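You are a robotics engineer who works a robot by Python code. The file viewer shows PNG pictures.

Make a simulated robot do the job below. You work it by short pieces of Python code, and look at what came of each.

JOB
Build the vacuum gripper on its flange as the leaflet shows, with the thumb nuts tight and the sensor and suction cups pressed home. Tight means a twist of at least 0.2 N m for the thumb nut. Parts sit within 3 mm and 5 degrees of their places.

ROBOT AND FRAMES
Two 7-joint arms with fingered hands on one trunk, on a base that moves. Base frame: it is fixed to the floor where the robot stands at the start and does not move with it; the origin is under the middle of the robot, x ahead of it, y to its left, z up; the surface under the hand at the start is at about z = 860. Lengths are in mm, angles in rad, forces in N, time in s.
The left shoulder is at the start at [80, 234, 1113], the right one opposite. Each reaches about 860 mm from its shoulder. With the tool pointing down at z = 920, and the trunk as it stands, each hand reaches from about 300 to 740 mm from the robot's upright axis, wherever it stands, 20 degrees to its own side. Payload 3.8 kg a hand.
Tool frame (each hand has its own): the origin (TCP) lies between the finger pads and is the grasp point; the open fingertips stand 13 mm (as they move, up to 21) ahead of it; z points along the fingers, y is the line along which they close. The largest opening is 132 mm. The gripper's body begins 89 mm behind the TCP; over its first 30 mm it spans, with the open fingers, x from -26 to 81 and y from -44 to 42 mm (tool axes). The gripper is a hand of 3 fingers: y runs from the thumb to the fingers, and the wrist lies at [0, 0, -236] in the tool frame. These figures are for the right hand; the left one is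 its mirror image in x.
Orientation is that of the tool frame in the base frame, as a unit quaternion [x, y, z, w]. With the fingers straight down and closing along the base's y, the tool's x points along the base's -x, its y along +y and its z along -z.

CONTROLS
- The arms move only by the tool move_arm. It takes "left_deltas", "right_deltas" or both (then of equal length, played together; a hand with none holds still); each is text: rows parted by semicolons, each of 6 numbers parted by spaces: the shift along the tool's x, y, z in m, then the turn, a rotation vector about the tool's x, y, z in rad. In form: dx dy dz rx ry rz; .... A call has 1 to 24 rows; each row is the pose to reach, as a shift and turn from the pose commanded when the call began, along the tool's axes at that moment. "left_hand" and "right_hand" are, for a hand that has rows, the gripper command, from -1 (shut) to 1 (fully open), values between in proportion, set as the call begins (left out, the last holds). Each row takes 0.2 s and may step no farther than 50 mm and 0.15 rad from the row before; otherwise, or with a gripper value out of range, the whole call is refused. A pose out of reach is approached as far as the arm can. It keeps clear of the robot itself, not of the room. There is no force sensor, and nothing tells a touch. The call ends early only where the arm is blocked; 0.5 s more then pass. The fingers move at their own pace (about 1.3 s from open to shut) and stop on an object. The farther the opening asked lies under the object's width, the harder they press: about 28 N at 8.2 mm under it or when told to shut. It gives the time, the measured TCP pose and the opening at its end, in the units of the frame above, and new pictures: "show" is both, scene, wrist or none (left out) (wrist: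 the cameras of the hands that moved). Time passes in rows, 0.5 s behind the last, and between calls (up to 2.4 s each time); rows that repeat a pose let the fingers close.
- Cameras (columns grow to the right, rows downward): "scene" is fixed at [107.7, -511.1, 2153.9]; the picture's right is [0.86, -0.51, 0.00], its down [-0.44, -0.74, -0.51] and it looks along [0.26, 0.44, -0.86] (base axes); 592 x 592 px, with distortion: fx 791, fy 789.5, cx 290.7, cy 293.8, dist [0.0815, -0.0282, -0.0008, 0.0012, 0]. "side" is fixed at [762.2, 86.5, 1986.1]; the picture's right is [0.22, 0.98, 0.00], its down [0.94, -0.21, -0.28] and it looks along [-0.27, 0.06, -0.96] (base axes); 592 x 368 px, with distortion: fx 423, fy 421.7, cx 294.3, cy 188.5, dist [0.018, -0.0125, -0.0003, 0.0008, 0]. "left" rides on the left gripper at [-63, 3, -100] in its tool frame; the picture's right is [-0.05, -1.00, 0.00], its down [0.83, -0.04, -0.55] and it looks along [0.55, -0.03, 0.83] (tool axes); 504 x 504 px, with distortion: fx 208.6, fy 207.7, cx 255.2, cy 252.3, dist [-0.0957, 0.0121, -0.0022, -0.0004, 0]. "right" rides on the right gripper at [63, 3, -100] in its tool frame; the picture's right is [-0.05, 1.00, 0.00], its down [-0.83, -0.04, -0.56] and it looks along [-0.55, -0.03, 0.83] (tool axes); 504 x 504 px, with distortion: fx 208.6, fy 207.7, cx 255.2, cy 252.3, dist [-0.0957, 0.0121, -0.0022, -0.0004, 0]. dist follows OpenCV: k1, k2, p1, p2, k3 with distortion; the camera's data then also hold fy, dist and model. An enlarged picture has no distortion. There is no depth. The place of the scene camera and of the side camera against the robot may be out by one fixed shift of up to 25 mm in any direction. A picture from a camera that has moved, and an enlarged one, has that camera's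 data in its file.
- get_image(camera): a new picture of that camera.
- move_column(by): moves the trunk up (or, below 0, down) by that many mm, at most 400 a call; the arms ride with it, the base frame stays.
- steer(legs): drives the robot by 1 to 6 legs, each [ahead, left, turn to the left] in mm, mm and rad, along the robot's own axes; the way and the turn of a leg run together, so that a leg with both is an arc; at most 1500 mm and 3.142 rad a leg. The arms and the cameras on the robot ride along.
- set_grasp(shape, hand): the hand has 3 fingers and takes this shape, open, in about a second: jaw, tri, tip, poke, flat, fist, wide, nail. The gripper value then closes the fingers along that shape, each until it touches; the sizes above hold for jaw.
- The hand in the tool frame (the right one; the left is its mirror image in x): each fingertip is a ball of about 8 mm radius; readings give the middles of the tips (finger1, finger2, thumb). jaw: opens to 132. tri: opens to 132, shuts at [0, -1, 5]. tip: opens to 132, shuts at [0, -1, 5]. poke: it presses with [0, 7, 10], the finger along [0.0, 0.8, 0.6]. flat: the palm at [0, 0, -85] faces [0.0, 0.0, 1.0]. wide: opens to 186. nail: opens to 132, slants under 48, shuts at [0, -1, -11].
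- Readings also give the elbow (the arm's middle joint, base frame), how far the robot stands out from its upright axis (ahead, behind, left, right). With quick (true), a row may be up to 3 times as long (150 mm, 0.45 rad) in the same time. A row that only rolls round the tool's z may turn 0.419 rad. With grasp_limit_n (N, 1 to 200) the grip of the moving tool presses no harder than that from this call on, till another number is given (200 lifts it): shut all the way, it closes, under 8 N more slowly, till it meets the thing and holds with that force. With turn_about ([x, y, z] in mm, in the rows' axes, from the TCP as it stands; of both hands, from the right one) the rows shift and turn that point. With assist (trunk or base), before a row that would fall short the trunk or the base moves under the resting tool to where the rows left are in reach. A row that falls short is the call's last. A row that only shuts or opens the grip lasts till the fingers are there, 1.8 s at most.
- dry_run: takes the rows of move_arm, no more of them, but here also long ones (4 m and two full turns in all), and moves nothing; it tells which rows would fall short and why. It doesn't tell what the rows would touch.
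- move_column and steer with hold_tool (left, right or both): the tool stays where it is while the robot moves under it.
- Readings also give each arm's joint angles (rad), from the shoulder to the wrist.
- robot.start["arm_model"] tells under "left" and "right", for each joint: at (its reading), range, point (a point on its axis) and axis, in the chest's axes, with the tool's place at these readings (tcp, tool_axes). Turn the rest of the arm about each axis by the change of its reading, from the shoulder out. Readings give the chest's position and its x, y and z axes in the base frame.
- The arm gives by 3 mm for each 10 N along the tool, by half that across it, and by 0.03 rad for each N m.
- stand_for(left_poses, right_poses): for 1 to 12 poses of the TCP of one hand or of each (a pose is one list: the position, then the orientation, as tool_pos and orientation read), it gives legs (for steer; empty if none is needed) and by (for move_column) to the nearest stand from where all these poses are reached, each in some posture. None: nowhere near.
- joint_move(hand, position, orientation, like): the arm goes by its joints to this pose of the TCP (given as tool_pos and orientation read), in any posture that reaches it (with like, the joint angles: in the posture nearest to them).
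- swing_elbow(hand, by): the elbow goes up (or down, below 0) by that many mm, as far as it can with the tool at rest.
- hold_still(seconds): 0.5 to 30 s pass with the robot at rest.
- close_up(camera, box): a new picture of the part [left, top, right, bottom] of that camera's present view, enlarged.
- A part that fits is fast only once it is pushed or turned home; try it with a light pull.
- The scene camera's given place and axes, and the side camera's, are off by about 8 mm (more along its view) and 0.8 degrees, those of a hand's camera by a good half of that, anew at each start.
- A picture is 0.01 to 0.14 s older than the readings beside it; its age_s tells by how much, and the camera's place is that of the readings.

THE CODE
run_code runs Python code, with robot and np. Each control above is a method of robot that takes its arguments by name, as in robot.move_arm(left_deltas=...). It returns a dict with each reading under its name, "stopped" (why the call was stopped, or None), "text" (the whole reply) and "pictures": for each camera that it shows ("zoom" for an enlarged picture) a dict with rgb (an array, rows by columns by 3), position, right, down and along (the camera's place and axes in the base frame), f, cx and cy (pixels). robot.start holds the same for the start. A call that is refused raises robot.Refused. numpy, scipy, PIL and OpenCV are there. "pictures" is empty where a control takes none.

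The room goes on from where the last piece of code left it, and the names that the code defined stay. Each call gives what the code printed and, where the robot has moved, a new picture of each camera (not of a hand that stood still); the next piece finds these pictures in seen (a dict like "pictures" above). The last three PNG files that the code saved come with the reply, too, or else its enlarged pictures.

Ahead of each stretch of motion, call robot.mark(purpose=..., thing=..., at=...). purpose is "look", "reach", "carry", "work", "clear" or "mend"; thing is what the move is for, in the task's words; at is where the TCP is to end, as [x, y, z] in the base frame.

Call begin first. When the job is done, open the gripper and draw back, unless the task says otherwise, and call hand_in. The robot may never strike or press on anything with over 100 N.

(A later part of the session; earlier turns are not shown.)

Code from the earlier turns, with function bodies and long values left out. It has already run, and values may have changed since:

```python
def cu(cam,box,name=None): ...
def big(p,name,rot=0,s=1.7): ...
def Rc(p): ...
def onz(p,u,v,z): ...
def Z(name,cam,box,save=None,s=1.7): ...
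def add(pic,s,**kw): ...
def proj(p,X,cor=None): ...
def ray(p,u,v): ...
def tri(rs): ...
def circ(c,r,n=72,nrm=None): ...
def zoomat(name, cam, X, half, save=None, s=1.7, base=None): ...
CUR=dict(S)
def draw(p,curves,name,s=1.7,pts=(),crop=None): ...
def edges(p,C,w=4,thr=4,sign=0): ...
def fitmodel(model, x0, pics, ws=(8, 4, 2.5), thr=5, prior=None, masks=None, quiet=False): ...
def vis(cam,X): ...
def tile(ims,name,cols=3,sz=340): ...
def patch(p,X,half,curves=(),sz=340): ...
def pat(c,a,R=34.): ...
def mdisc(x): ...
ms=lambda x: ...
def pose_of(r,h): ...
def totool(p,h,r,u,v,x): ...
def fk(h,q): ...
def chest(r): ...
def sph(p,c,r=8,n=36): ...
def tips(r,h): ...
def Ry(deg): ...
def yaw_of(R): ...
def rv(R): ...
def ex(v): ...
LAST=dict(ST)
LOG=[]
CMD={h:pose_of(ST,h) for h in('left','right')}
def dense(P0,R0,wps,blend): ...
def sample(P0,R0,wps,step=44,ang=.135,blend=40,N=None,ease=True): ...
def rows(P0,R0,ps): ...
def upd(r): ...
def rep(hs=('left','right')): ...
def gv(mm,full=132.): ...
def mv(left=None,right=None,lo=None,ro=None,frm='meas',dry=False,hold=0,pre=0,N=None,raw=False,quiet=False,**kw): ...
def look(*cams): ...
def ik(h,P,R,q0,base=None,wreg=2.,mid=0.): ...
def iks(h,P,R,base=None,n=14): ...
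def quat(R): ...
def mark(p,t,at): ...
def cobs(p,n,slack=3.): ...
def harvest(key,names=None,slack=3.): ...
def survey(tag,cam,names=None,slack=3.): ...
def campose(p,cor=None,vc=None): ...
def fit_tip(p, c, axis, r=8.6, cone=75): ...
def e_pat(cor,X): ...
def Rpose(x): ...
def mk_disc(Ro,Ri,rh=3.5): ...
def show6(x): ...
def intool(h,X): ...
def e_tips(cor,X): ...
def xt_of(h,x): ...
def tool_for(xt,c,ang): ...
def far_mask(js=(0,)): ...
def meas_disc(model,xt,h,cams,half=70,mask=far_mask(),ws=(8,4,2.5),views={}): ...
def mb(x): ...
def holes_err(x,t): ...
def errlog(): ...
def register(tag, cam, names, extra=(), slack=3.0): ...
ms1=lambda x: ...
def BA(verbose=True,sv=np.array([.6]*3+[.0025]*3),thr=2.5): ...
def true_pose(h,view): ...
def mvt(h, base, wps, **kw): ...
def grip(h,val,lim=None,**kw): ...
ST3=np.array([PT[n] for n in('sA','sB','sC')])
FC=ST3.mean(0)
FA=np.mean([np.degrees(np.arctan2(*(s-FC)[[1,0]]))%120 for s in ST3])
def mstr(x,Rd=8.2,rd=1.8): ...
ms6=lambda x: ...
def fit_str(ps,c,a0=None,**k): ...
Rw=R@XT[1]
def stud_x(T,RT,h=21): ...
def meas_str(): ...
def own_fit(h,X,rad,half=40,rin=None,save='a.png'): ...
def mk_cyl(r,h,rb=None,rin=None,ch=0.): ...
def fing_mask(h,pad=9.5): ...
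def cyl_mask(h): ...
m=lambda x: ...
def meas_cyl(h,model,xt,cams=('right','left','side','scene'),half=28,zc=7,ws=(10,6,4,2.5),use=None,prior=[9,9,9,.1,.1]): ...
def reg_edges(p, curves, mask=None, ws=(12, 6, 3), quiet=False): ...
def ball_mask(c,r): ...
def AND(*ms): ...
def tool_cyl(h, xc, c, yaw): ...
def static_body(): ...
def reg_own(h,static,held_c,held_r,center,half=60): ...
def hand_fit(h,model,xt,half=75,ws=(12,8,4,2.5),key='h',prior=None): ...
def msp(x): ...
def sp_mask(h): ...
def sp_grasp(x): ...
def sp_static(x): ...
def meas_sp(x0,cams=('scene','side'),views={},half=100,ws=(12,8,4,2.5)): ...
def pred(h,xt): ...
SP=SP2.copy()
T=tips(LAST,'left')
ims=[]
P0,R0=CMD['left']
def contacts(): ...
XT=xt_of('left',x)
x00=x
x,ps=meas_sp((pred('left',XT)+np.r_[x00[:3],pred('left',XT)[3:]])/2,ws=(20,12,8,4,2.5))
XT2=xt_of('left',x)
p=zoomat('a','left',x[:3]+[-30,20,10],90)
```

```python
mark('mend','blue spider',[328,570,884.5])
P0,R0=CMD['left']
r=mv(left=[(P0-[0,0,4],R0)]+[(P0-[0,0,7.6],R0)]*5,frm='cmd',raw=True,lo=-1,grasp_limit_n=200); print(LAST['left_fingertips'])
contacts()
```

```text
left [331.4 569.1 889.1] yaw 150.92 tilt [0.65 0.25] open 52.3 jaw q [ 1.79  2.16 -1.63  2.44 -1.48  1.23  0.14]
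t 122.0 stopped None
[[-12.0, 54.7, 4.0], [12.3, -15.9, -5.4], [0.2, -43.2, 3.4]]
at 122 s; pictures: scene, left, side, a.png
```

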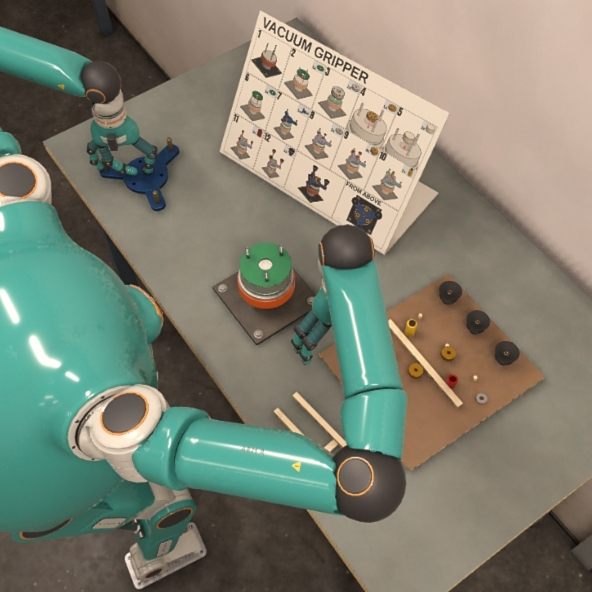

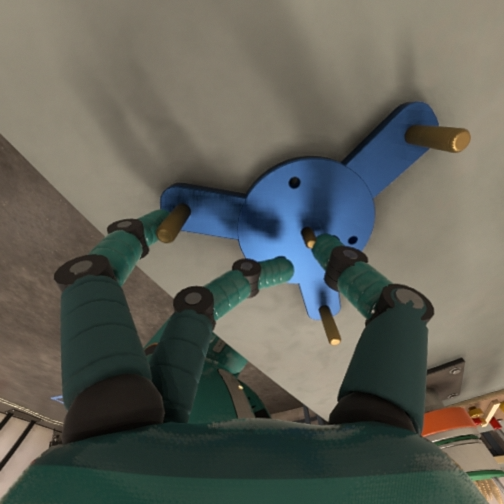

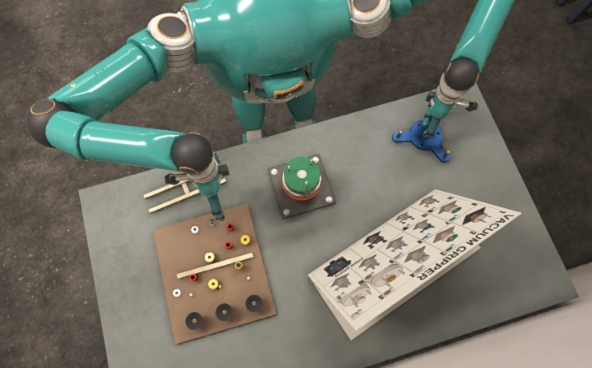

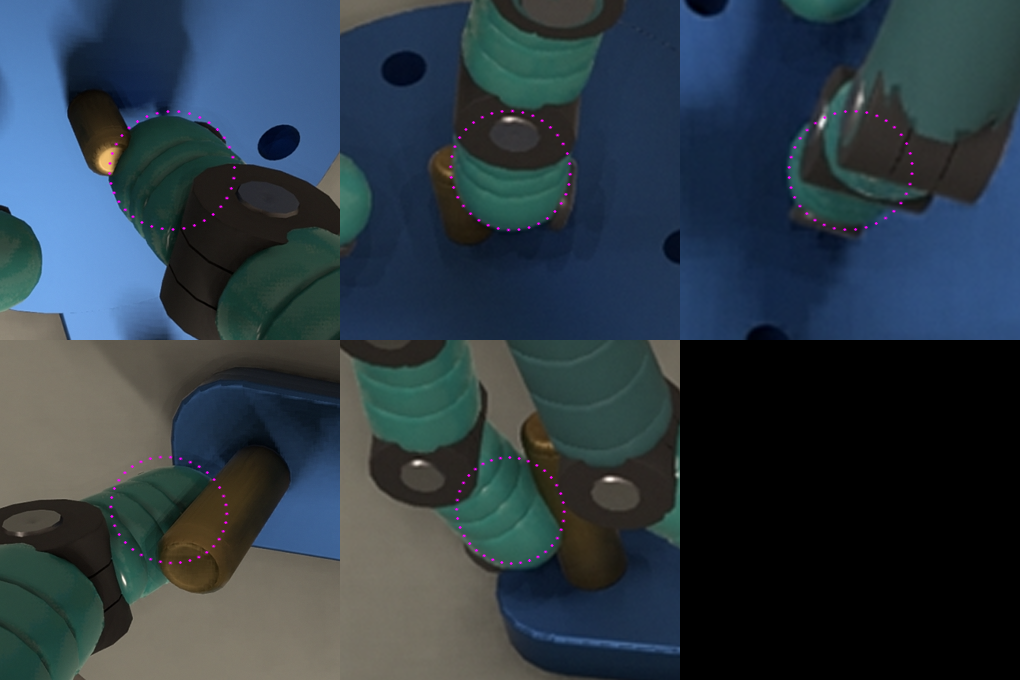

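```python
P0,R0=CMD['left']
r=mv(left=[(P0+[0,0,2],R0)]*5+[(P0,R0)],frm='cmd',raw=True,lo=gv(102)); print(LAST['left_fingertips'])
x,ps=meas_sp(SP); SP=x.copy(); SP[4:]=0; P,yw=sp_grasp(SP); P[2]+=.7
p=zoomat('a','left',SP[:3]+[-30,20,10],90); v=reg_edges(p,sp_static(SP),fing_mask('left')); TP_=true_pose('left',v); print(TP_[0],yaw_of(TP_[1]),P,yw)
pins=np.array([pat([*SP[:2],880],SP[3]+np.pi/3,80)[0],[*SP[:2],880]]); pt=(pins-TP_[0])@TP_[1]; print(pt); draw(p,msp(SP),'a.png',1.4);
```

```text
left [328.1 571.2 884.5] yaw 151.08 tilt [0.3  0.17] open 106.7 jaw q [ 1.78  2.16 -1.64  2.44 -1.49  1.22  0.14]
t 123.7 stopped None
[[-12.0, 66.1, 4.3], [11.4, 57.8, 4.8], [-0.4, -59.5, 4.1]]
   n 295 med 0.33 c [361.45 554.62 871.19] ang 82.48 tilt [-0.41  0.41]
  reg n 111 med 0.2 [-0.02  1.66 -0.59] [ 0.01  0.01 -0.06]
[327.5891502 570.2416787 885.9131626] 151.02531069484078 [326.32535116 574.00250801 884.88590089] 149.03231843541812
[[-14.59654091  41.94325058   5.8403776 ]
 [ -2.70269962 -37.16736894   6.05582735]]
at 124 s; pictures: scene, left, side, a.png
```

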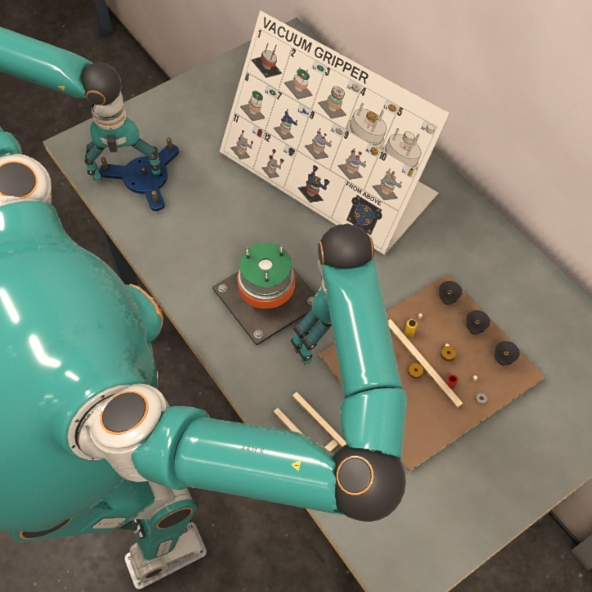

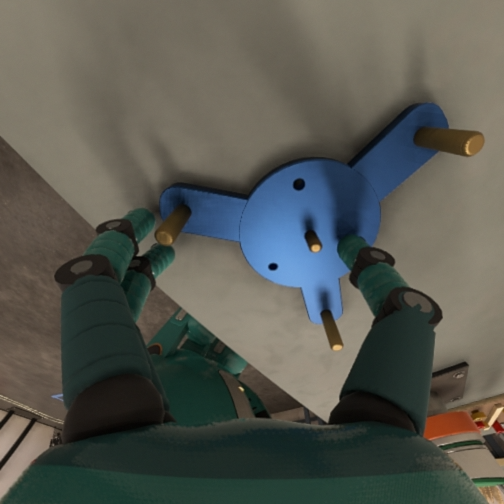

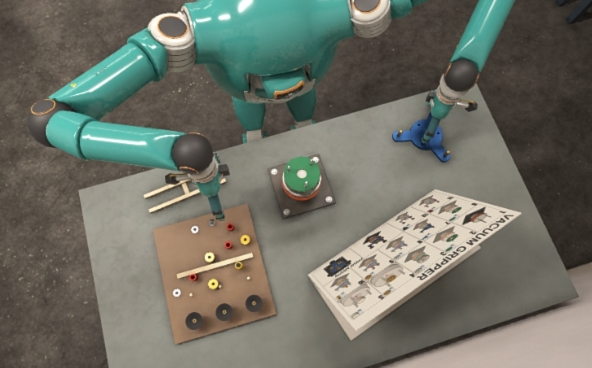

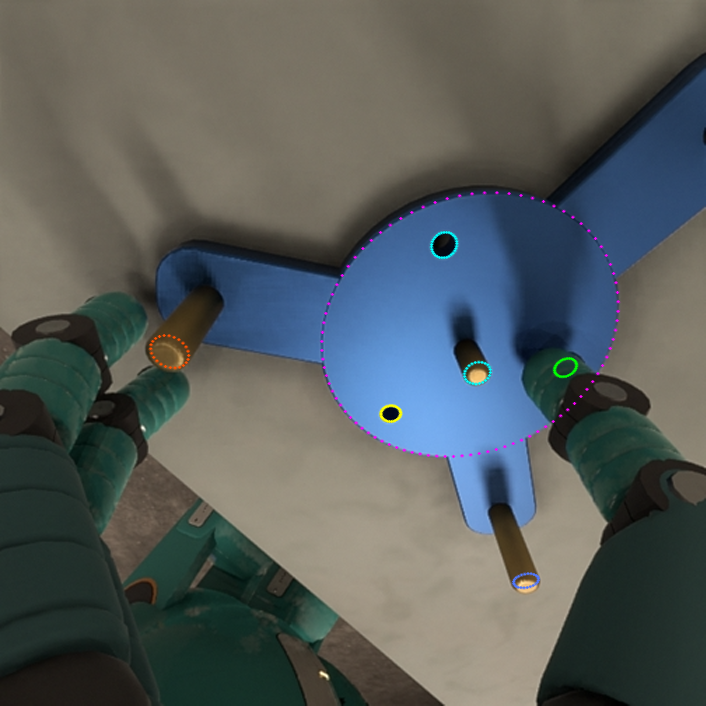

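```python
look('left'); T=tips(LAST,'left'); P_,R_=pose_of(LAST,'left'); ims=[]
for k in(0,2):
    q=zoomat('a','left',T[k],22); ax=R_@np.array([0,-.3 if k<2 else .1,.95]); o,_=campose(q)
    c,xx,cv=fit_tip(q,T[k],R_@np.array([-.7,-.7 if k==0 else .7,0]),7.3 if k<2 else 8.3,cone=80)
    print(k,xx.round(2),totool(q,'left',LAST,*proj(q,c)[0],0),[(lambda o,d:(o+d*(z-o[2])/d[2]).round(1))(R_.T@(o-P_),R_.T@(c-o)) for z in(4.6 if k==0 else 3.9,)])
    ims.append(patch(q,T[k],18,[sph(q,T[k])]+cv,500))
tile(ims,'a.png',2,500)
```

```text
0 [1.64 1.31 7.16] [ 0.         78.65984984 30.02412691] [array([-12.4,  63.8,   4.6])]
2 [-1.05  1.37  8.54] [  0.         -61.84443436   4.80816869] [array([ -0.5, -61.3,   3.9])]
at 124 s; pictures: a.png
```

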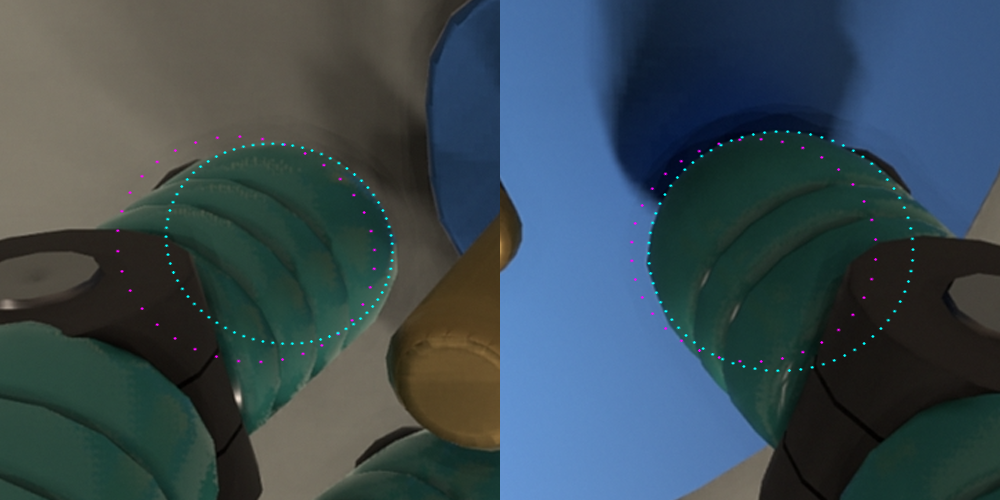

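```python
Rg=Ry(yw)@ex([np.radians(-1.5),0,0]); Pg=np.r_[P[:2]+.45*Ry(yw)[:2,0],885.6]
r=mvt('left',TP_,[(Pg,Rg)],N=2); look('left')
p=zoomat('a','left',SP[:3]+[-30,20,10],90); v=reg_edges(p,sp_static(SP),fing_mask('left')); TP_=true_pose('left',v)
pins=np.array([pat([*SP[:2],881],SP[3]+np.pi/3,80)[0],[*SP[:2],881]]); pt=(pins-TP_[0])@TP_[1]; print(pt.round(1),'thumb z',(TP_[0]+TP_[1]@[0,-52,3.8])[2],'finger z',(TP_[0]+TP_[1]@[-12,52,4.6])[2])
zt=(TP_[0]+TP_[1]@[0,-52,3.8])[2]; d=(pt[:,0]-[-11,-1.9]).mean(); print(d)
if abs(d)<.8 and 879.6<zt<881.2:
    r=mv(left=[CMD['left']]*18,frm='cmd',raw=True,lo=-1,grasp_limit_n=22); print(LAST['left_fingertips']); contacts()
```

```text
left [327.9 575.2 884.6] yaw 149.23 tilt [-1.22  0.76] open 102.9 jaw q [ 1.78  2.14 -1.63  2.42 -1.48  1.25  0.1 ]
t 124.6 stopped None
  reg n 110 med 0.21 [ 0.33  2.45 -0.87] [-0.42 -0.16  0.13]
[[ -9.7  40.7   6.3]
 [ -0.1 -38.7   4.3]] thumb z 881.1304346454632 finger z 882.9625817535921
1.5362055212712395
at 125 s; pictures: scene, left, side, 724_zoom.png
```

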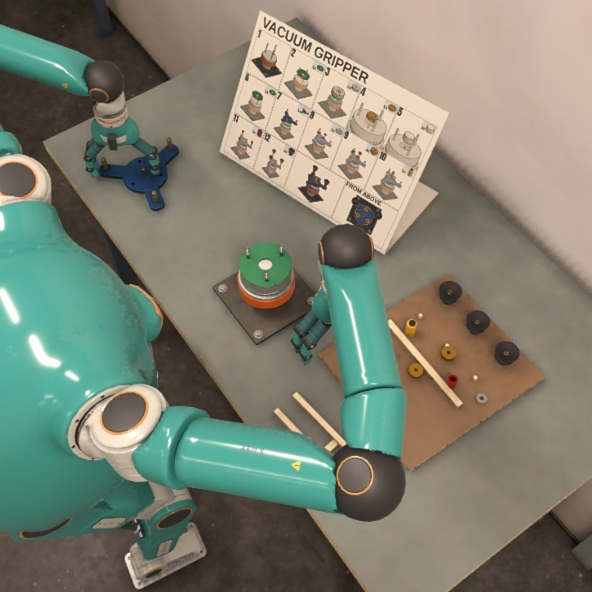

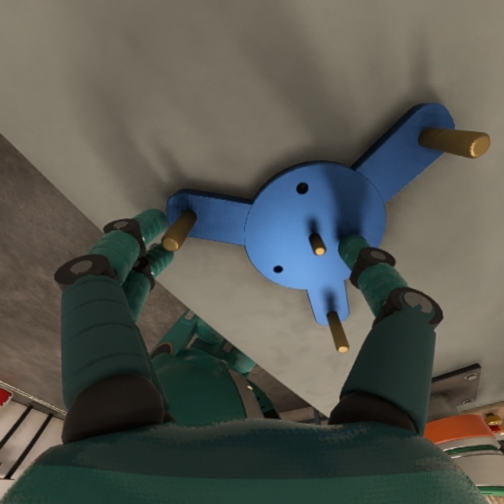

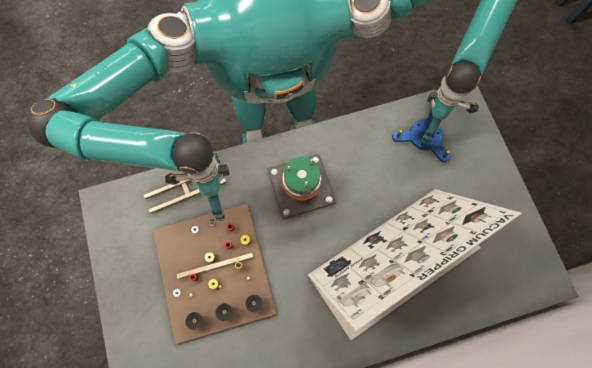

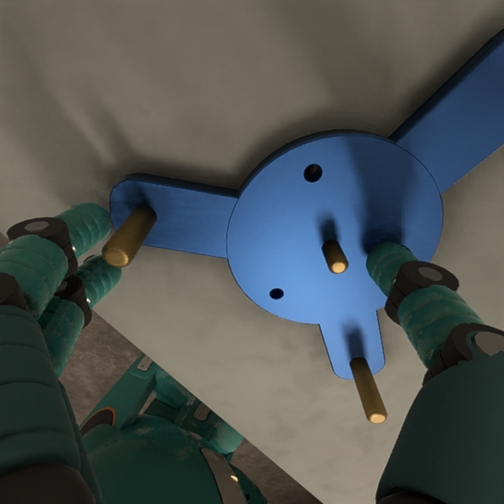

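```python
P0,R0=CMD['left']; r=mv(left=[(P0+R0@[1.5,.8,.6],R0)],frm='cmd',raw=True); look('left')
p=zoomat('a','left',SP[:3]+[-30,20,10],90); v=reg_edges(p,sp_static(SP),fing_mask('left')); TP_=true_pose('left',v)
pt=(pins-TP_[0])@TP_[1]; zt=(TP_[0]+TP_[1]@[0,-52,3.8])[2]; d=(pt[:,0]-[-11,-1.9]).mean(); print(pt.round(1),zt,d)
if abs(d)<1. and 879.4<zt<881.4:
    r=mv(left=[CMD['left']]*18,frm='cmd',raw=True,lo=-1,grasp_limit_n=22); print(LAST['left_fingertips']); contacts()
```

```text
left [326.9 572.6 884.1] yaw 149.33 tilt [-1.16  0.66] open 102.8 jaw q [ 1.77  2.15 -1.63  2.43 -1.48  1.24  0.11]
t 125.2 stopped None
  reg n 109 med 0.23 [1.24 1.1  0.27] [-0.03 -0.13 -0.  ]
[[-12.7  42.    4.3]
 [ -3.  -37.4   2.6]] 879.5074786521529 -1.4080642792880398
at 125 s; pictures: scene, side, 728_zoom.png
```

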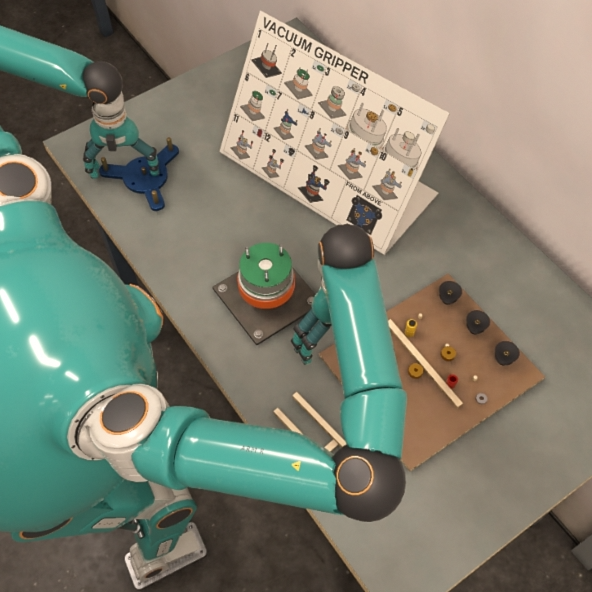

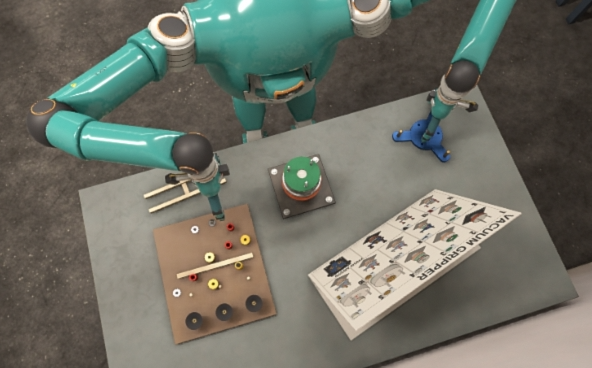

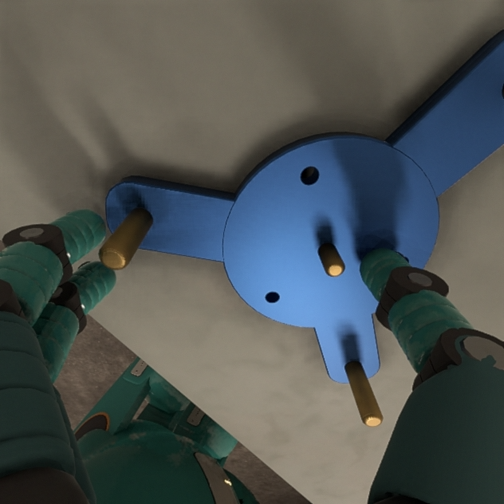

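```python
T=tips(LAST,'left'); P_,R_=pose_of(LAST,'left'); rs=[];ims=[]
for cam,ax in(('left',R_@np.array([-.7,.7,0])),('scene',np.array([0,0,-1.])),('side',np.array([0,0,-1.]))):
    q=zoomat('a',cam,T[2],22); q['view']=v if cam=='left' else None
    c,xx,cv=fit_tip(q,T[2],ax,8.3,cone=80); rs.append(ray(q,*proj(q,c)[0])); ims.append(patch(q,T[2],20,cv,340)); print(xx.round(2))
th=tri(rs); th2=tri(rs[:2]); u=pins[0]-pins[1]; u/=np.linalg.norm(u); n=np.array([-u[1],u[0],0])
print(th,th2,'lateral',(th-pins[1])@n,(th2-pins[1])@n); tile(ims,'a.png')
```

```text
[-1.13 -0.66  8.7 ]
[0.44 0.48 8.27]
[0.01 0.64 8.39]
[378.8749003  540.99431925 879.5409514 ] [378.75827595 540.85869006 879.58322474] lateral 0.1891641574740271 0.36776656047315387
at 125 s; pictures: a.png
```

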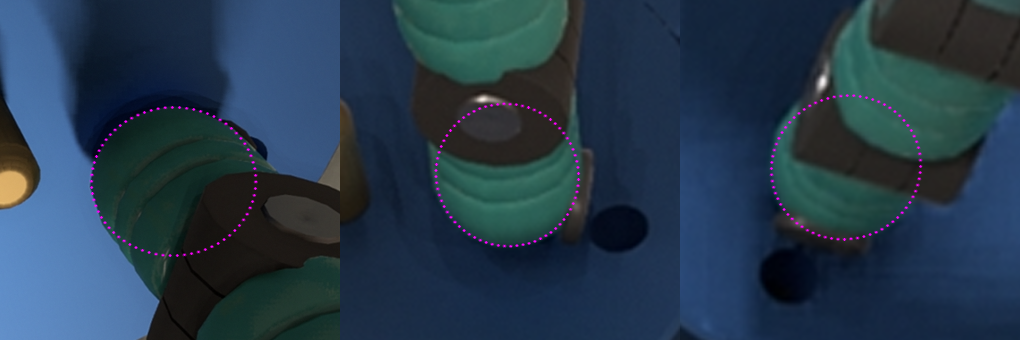

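```python
P0,R0=CMD['left']; r=mv(left=[(P0+R0@[-.7,.4,-.6],R0)],frm='cmd',raw=True); look('left')
p=zoomat('a','left',SP[:3]+[-30,20,10],90); v=reg_edges(p,sp_static(SP),fing_mask('left')); TP_=true_pose('left',v)
pt=(pins-TP_[0])@TP_[1]; zt=(TP_[0]+TP_[1]@[0,-52,3.8])[2]; d=(pt[:,0]-[-11,-1.9]).mean(); print(pt.round(1),zt,d)
if abs(d)<1.6 and zt<881.6:
    r=mv(left=[CMD['left']]*18,frm='cmd',raw=True,lo=-1,grasp_limit_n=22); print(LAST['left_fingertips']); contacts()
```

```text
left [327.1 572.3 883.9] yaw 149.33 tilt [-1.16  0.66] open 102.1 jaw q [ 1.77  2.15 -1.63  2.43 -1.48  1.24  0.11]
t 125.5 stopped None
  reg n 109 med 0.21 [1.04 1.34 0.19] [-0.08 -0.15  0.03]
[[-12.9  42.2   4.3]
 [ -3.2 -37.2   2.6]] 879.4502666400916 -1.6314167655989547
at 126 s; pictures: scene, side, 735_zoom.png
```

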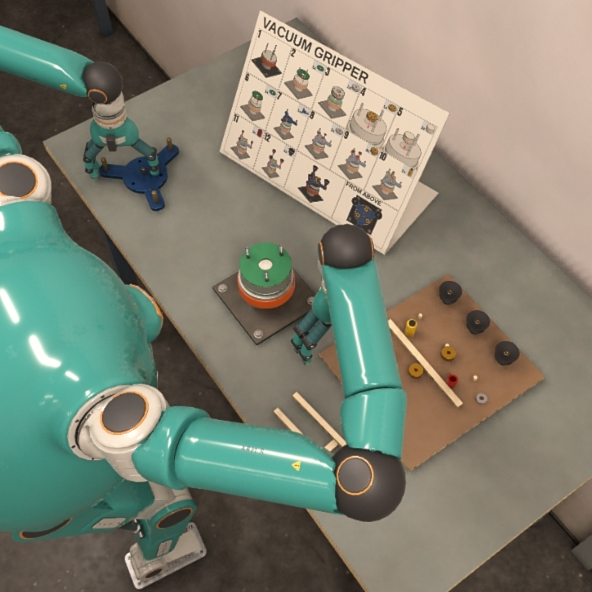

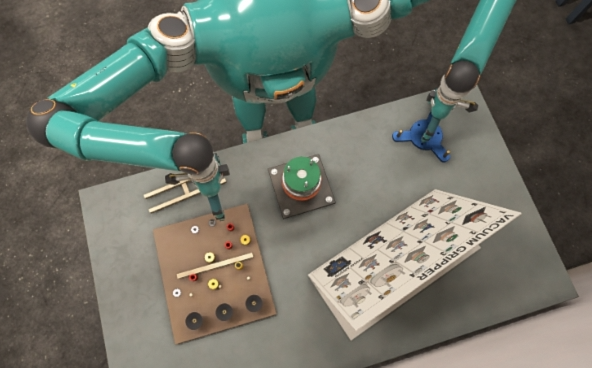

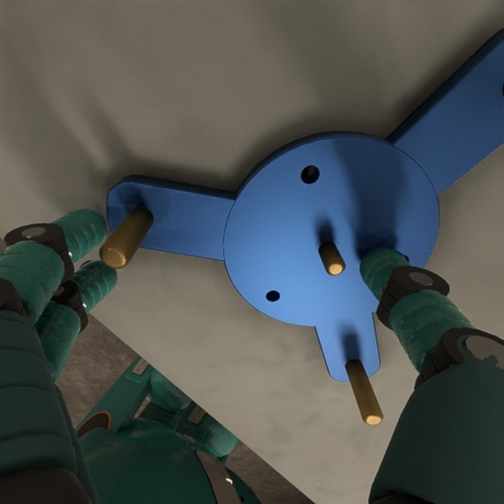

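```python
P0,R0=CMD['left']; r=mv(left=[(P0+R0@[-1.2,.6,-.8],R0)],frm='cmd',raw=True); look('left')
p=zoomat('a','left',SP[:3]+[-30,20,10],90); v=reg_edges(p,sp_static(SP),fing_mask('left')); TP_=true_pose('left',v)
pt=(pins-TP_[0])@TP_[1]; zt=(TP_[0]+TP_[1]@[0,-52,3.8])[2]; d=(pt[:,0]-[-11,-1.9]).mean(); print(pt.round(1),zt,d)
if abs(d)<1.8 and zt<881.7:
    r=mv(left=[CMD['left']]*18,frm='cmd',raw=True,lo=-1,grasp_limit_n=22); print(LAST['left_fingertips']); contacts()
```

```text
left [326.  574.7 884.1] yaw 149.08 tilt [-1.16  0.66] open 102.0 jaw q [ 1.77  2.15 -1.63  2.42 -1.47  1.25  0.09]
t 126.0 stopped None
  reg n 109 med 0.21 [ 0.21  1.1  -0.64] [-0.01 -0.18 -0.03]
[[-10.7  39.3   5. ]
 [ -1.4 -40.2   3.4]] 880.3520258213506 0.359833706745062
left [325.9 575.2 883.9] yaw 149.23 tilt [-1.48  0.74] open 56.4 jaw q [ 1.77  2.15 -1.63  2.42 -1.47  1.25  0.1 ]
t 130.7 stopped None
[[-11.9, 54.2, 5.5], [12.4, -9.5, -2.6], [0.5, -44.8, 3.7]]
at 131 s; pictures: scene, left, side, a.png
```

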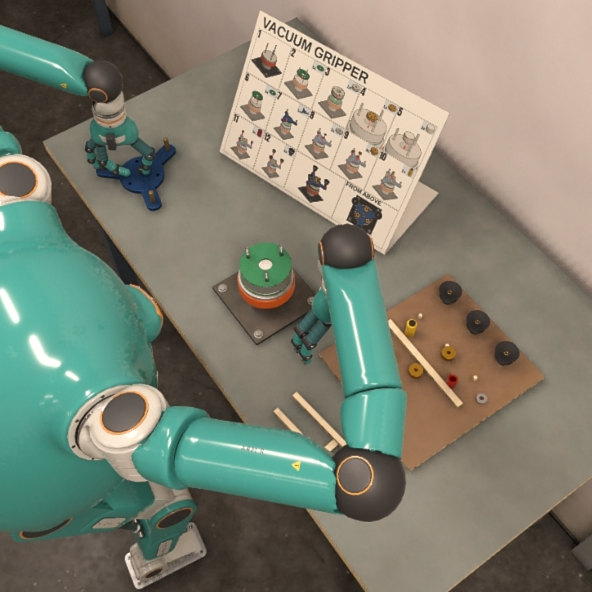

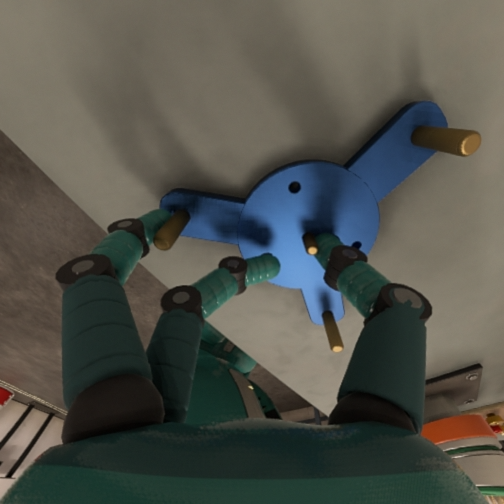

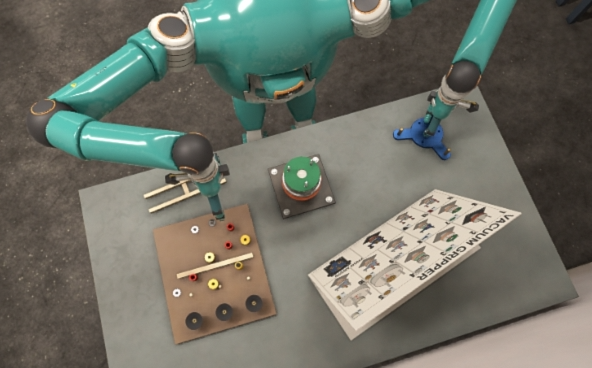

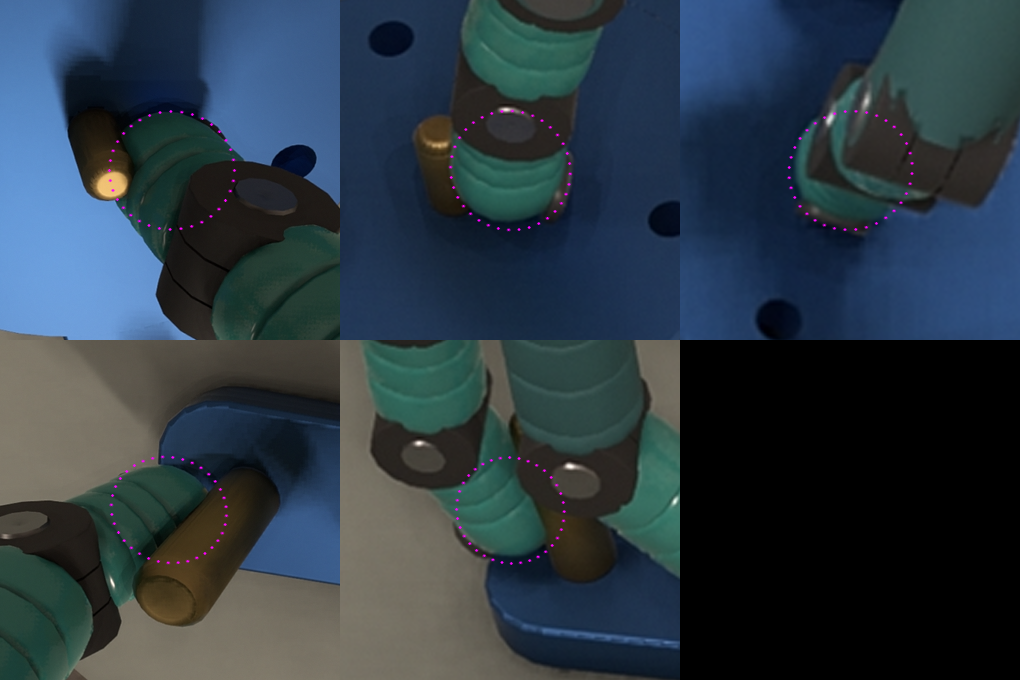

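```python
x,ps=meas_sp(SP+[-5,4,0,0,0,0],ws=(20,12,8,4,2.5)); XT=xt_of('left',x); x00=x
mark('carry','blue spider',[398,170,998])
r=mv(left=[(CMD['left'][0]+[0,0,9],None)],frm='cmd',step=3); print(LAST['left_fingertips'])
x,ps=meas_sp((pred('left',XT)+np.r_[x00[:3],pred('left',XT)[3:]])/2,ws=(20,12,8,4,2.5)); XT2=xt_of('left',x); print(XT[0],XT2[0]); p=zoomat('a','left',x[:3]+[-30,20,10],90)
tile([patch(ps[0],x[:3],100,msp(x),500),patch(ps[1],x[:3],100,msp(x),500),p['rgb']],'a.png',2,500)
```

```text
n 288 med 0.29 c [356.02 557.97 871.13] ang 82.55 tilt [-0.37  0.34]
left [326.  575.5 895. ] yaw 149.08 tilt [-1.69  0.89] open 55.8 jaw q [ 1.78  2.15 -1.6   2.42 -1.45  1.28  0.09]
t 131.8 stopped None
[[-11.9, 56.5, 5.3], [12.0, -10.7, -2.8], [0.5, -44.8, 3.7]]
   n 291 med 0.32 c [355.95 558.19 879.89] ang 82.57 tilt [-0.22  0.55]
[ -0.62752972 -35.05345483  11.76005749] [ -0.5692551  -35.07135626  13.95190007]
at 132 s; pictures: scene, left, side, a.png
```

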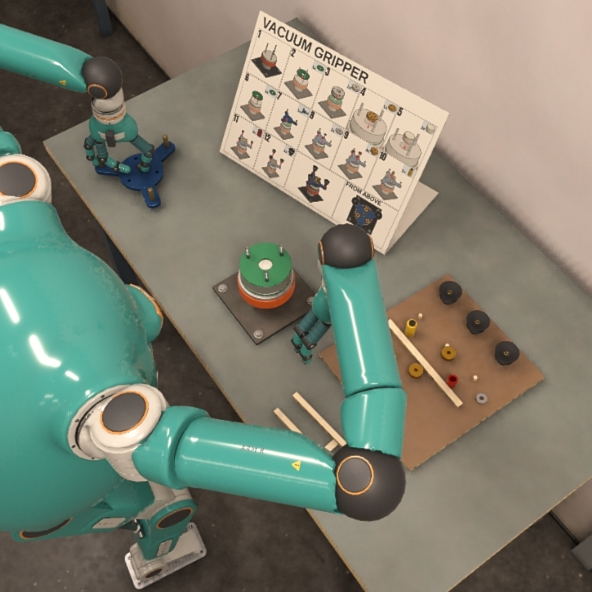

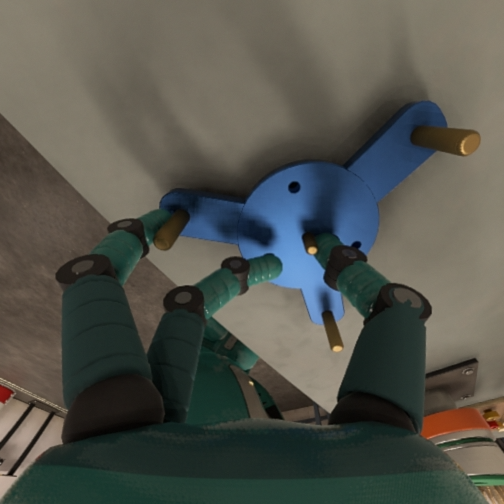

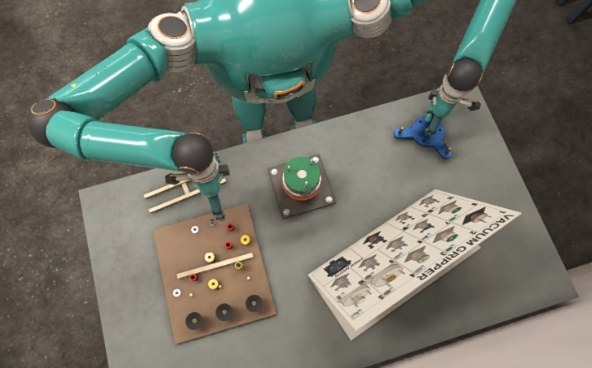

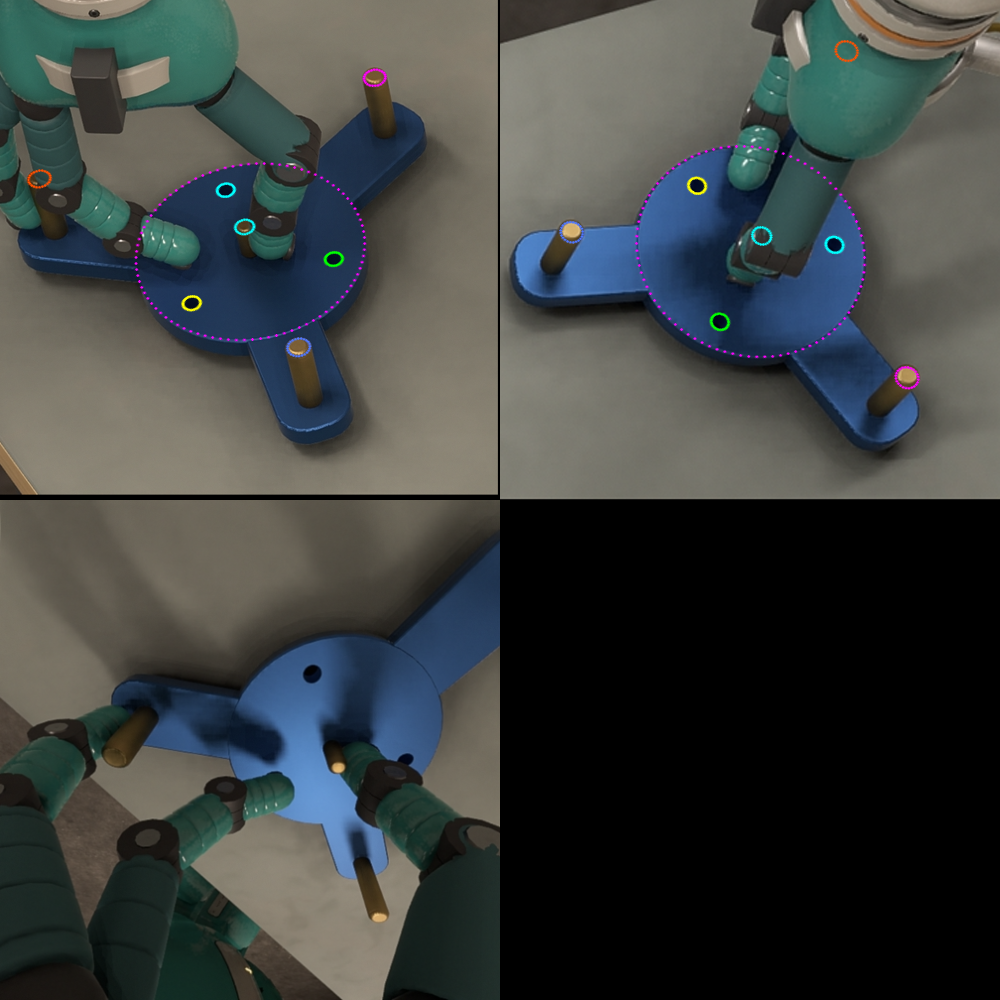

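```python
import inspect
print(XT2,x,FC,FA,ST3)
print(rep())
```

```text
(array([ -0.5692551 , -35.07135626,  13.95190007]), array([[-0.91712987,  0.39853741, -0.00638258],
       [ 0.39824418,  0.91688555,  0.02687854],
       [ 0.0165642 ,  0.02210929, -0.99961833]])) [355.95080295 558.19101453 879.88947314   1.44107366  -0.00380431   0.009681  ] [ 438.13344607  177.23703009 1004.13803906] 5.320945941728871 [[ 471.93063395  180.40058001 1004.13974186]
 [ 418.51650173  204.98924823 1004.14623203]
 [ 423.95320253  146.32126203 1004.1281433 ]]
left [326.  575.5 895. ] yaw 149.08 tilt [-1.69  0.89] open 55.8 jaw q [ 1.78  2.15 -1.6   2.42 -1.45  1.28  0.09]
right [ 457.   -30.1 1035.6] yaw 180.24 tilt [ 0.08 -0.08] open 109.3 jaw q [ 2.04  1.37 -1.2   2.06 -1.19  1.69  1.18]
t 131.8 stopped None
None
at 132 s; pictures: none, as the robot has not moved
```

```python
look()
from PIL import Image
Image.fromarray(CUR['scene']['rgb']).resize((1100,1100),Image.LANCZOS).save('a.png')
Image.fromarray(CUR['right']['rgb']).resize((900,900),Image.LANCZOS).save('b.png')
Image.fromarray(CUR['left']['rgb']).resize((900,900),Image.LANCZOS).save('c.png')
Pt,Rt=tool_for(XT2,FC+[0,0,10+7],FA+120); print(Pt,yaw_of(Rt),Rt[:,2])
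P0,R0=pose_of(LAST,'left')
print(ik('left',Pt,Rt,None) if False else '')
```

```text
[ 404.32312925  169.47425158 1036.02364764] 191.84349541811565 [-0.02761624  0.00073255 -0.99961833]
at 132 s; pictures: a.png, b.png, c.png
```

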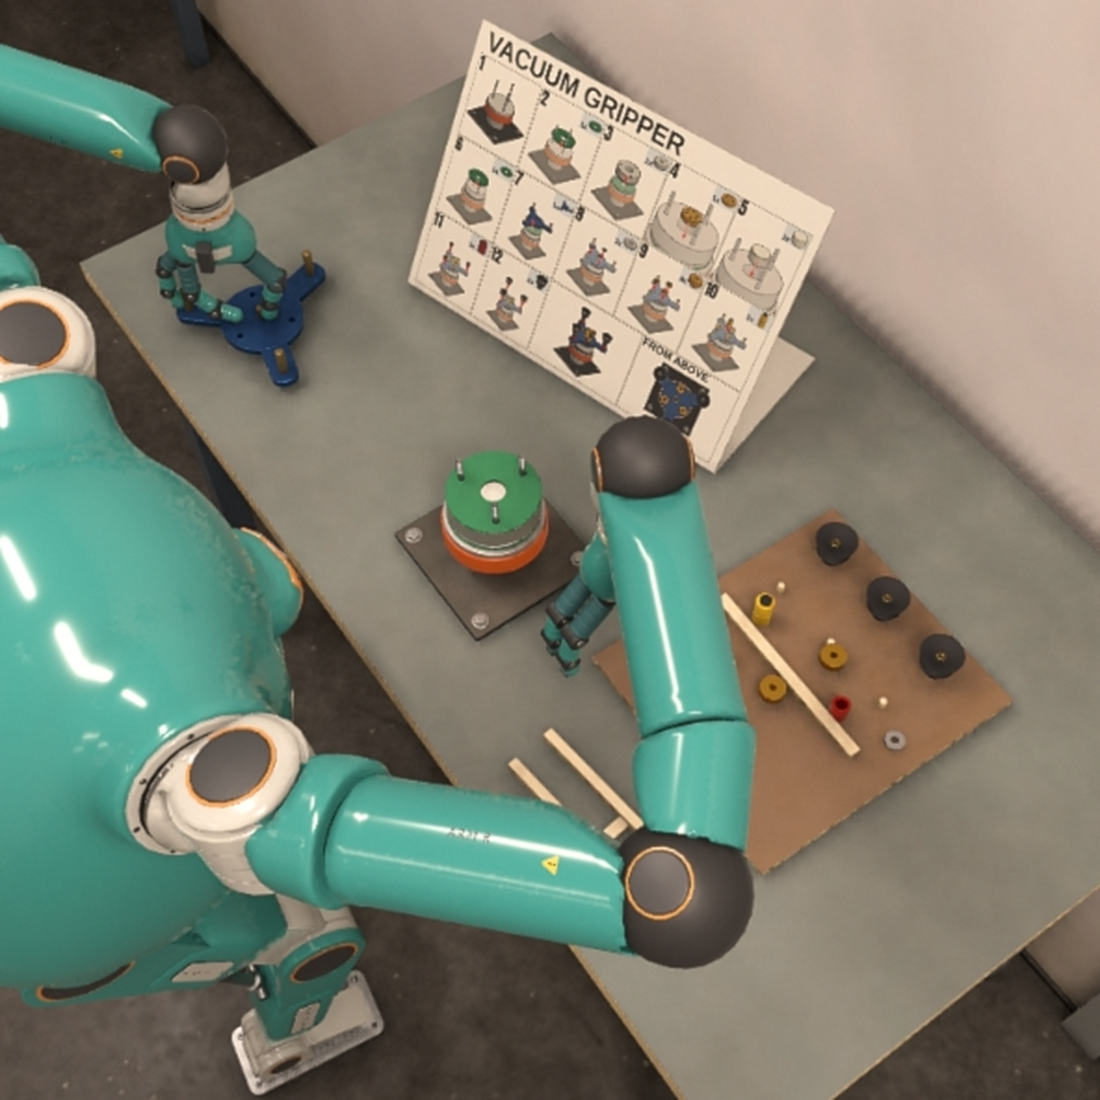

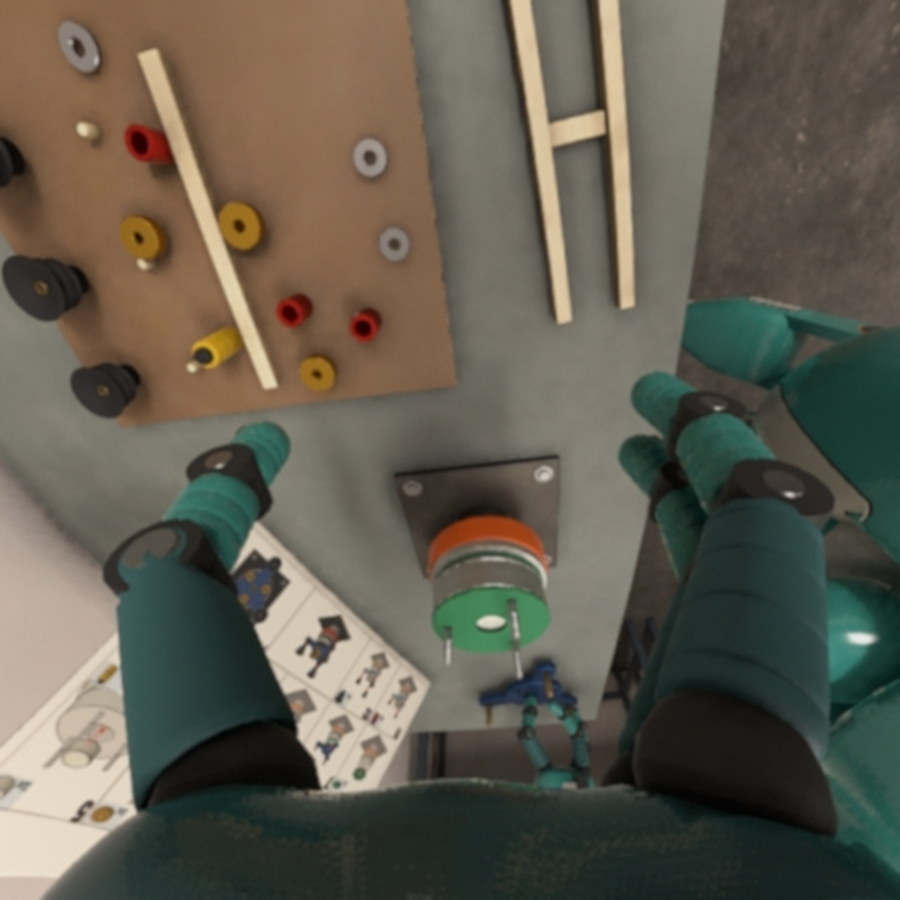

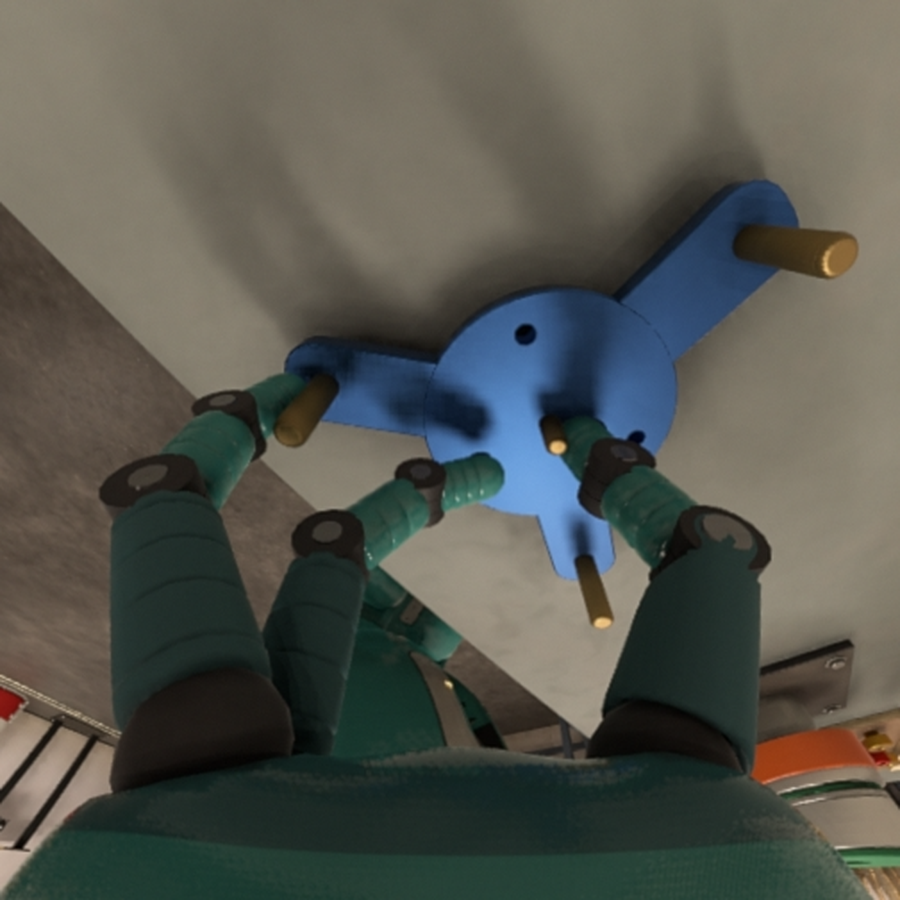

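```python
print(LAST['left_fingertips'])
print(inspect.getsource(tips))
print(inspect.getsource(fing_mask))
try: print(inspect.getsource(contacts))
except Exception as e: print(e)
T=tips('left'); print(T)
Rw=Rpose(x)
for t in (T.values() if isinstance(T,dict) else T): print((Rw.T@(np.array(t)-x[:3])).round(1))
print(np.array(pat([0,0,0],0)).round(1), np.array(pat([0,0,0],np.pi/3,80)).round(1))
p=zoomat('l','left',x[:3],70)
draw(p,msp(x),'a.png',2,pts=list(T.values()) if isinstance(T,dict) else list(T))
```

```text
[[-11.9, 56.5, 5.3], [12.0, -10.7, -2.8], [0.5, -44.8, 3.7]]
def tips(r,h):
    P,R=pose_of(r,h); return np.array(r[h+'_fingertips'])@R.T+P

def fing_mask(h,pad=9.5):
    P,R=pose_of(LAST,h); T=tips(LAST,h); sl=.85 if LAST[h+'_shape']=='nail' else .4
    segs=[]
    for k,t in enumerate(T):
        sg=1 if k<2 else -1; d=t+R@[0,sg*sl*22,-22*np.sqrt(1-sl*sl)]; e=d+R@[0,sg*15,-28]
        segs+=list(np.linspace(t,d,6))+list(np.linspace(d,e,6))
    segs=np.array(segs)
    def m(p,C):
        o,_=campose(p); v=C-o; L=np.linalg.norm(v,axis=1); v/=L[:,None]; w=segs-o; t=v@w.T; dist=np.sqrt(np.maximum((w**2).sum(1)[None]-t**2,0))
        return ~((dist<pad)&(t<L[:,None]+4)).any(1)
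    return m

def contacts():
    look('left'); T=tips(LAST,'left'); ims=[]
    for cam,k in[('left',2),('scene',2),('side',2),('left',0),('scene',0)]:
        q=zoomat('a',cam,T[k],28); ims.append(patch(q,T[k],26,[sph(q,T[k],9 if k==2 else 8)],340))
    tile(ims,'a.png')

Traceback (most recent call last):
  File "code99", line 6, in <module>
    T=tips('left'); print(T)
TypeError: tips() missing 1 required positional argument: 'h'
at 132 s; pictures: none, as the robot has not moved
```

```python
T=tips(LAST,'left'); print(T.round(1))
Rw=Rpose(x)
for t in T: print((Rw.T@(np.array(t)-x[:3])).round(1))
print(np.array(pat([0,0,0],0)).round(1), np.array(pat([0,0,0],np.pi/3,80)).round(1))
H=np.array(pat([0,0,0],0))@Rw.T+x[:3]
P,R=pose_of(LAST,'left'); print('holes in tool',((H-P)@R).round(1))
p=zoomat('l','left',x[:3],70)
draw(p,msp(x),'a.png',2,pts=list(T))
p=zoomat('l2','scene',x[:3],70)
draw(p,msp(x),'b.png',1.7,pts=list(T))
p=zoomat('l3','side',x[:3],70)
draw(p,msp(x),'c.png',1.7,pts=list(T));
```

```text
[[283.5 614.8 891.6]
 [329.1 559.7 897.5]
 [364.  552.1 889.8]]
[46.7 79.3 11.2]
[-2.1 27.  17.3]
[-5.  -8.7 10. ]
[[ 34.    0.    0. ]
 [-17.   29.4   0. ]
 [-17.  -29.4   0. ]] [[ 40.   69.3   0. ]
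 [-80.    0.    0. ]
 [ 40.  -69.3   0. ]]
holes in tool [[-31.8 -21.5  14.5]
 [ 26.8 -14.8  14.3]
 [  3.3 -68.8  13. ]]
at 132 s; pictures: a.png, b.png, c.png
```

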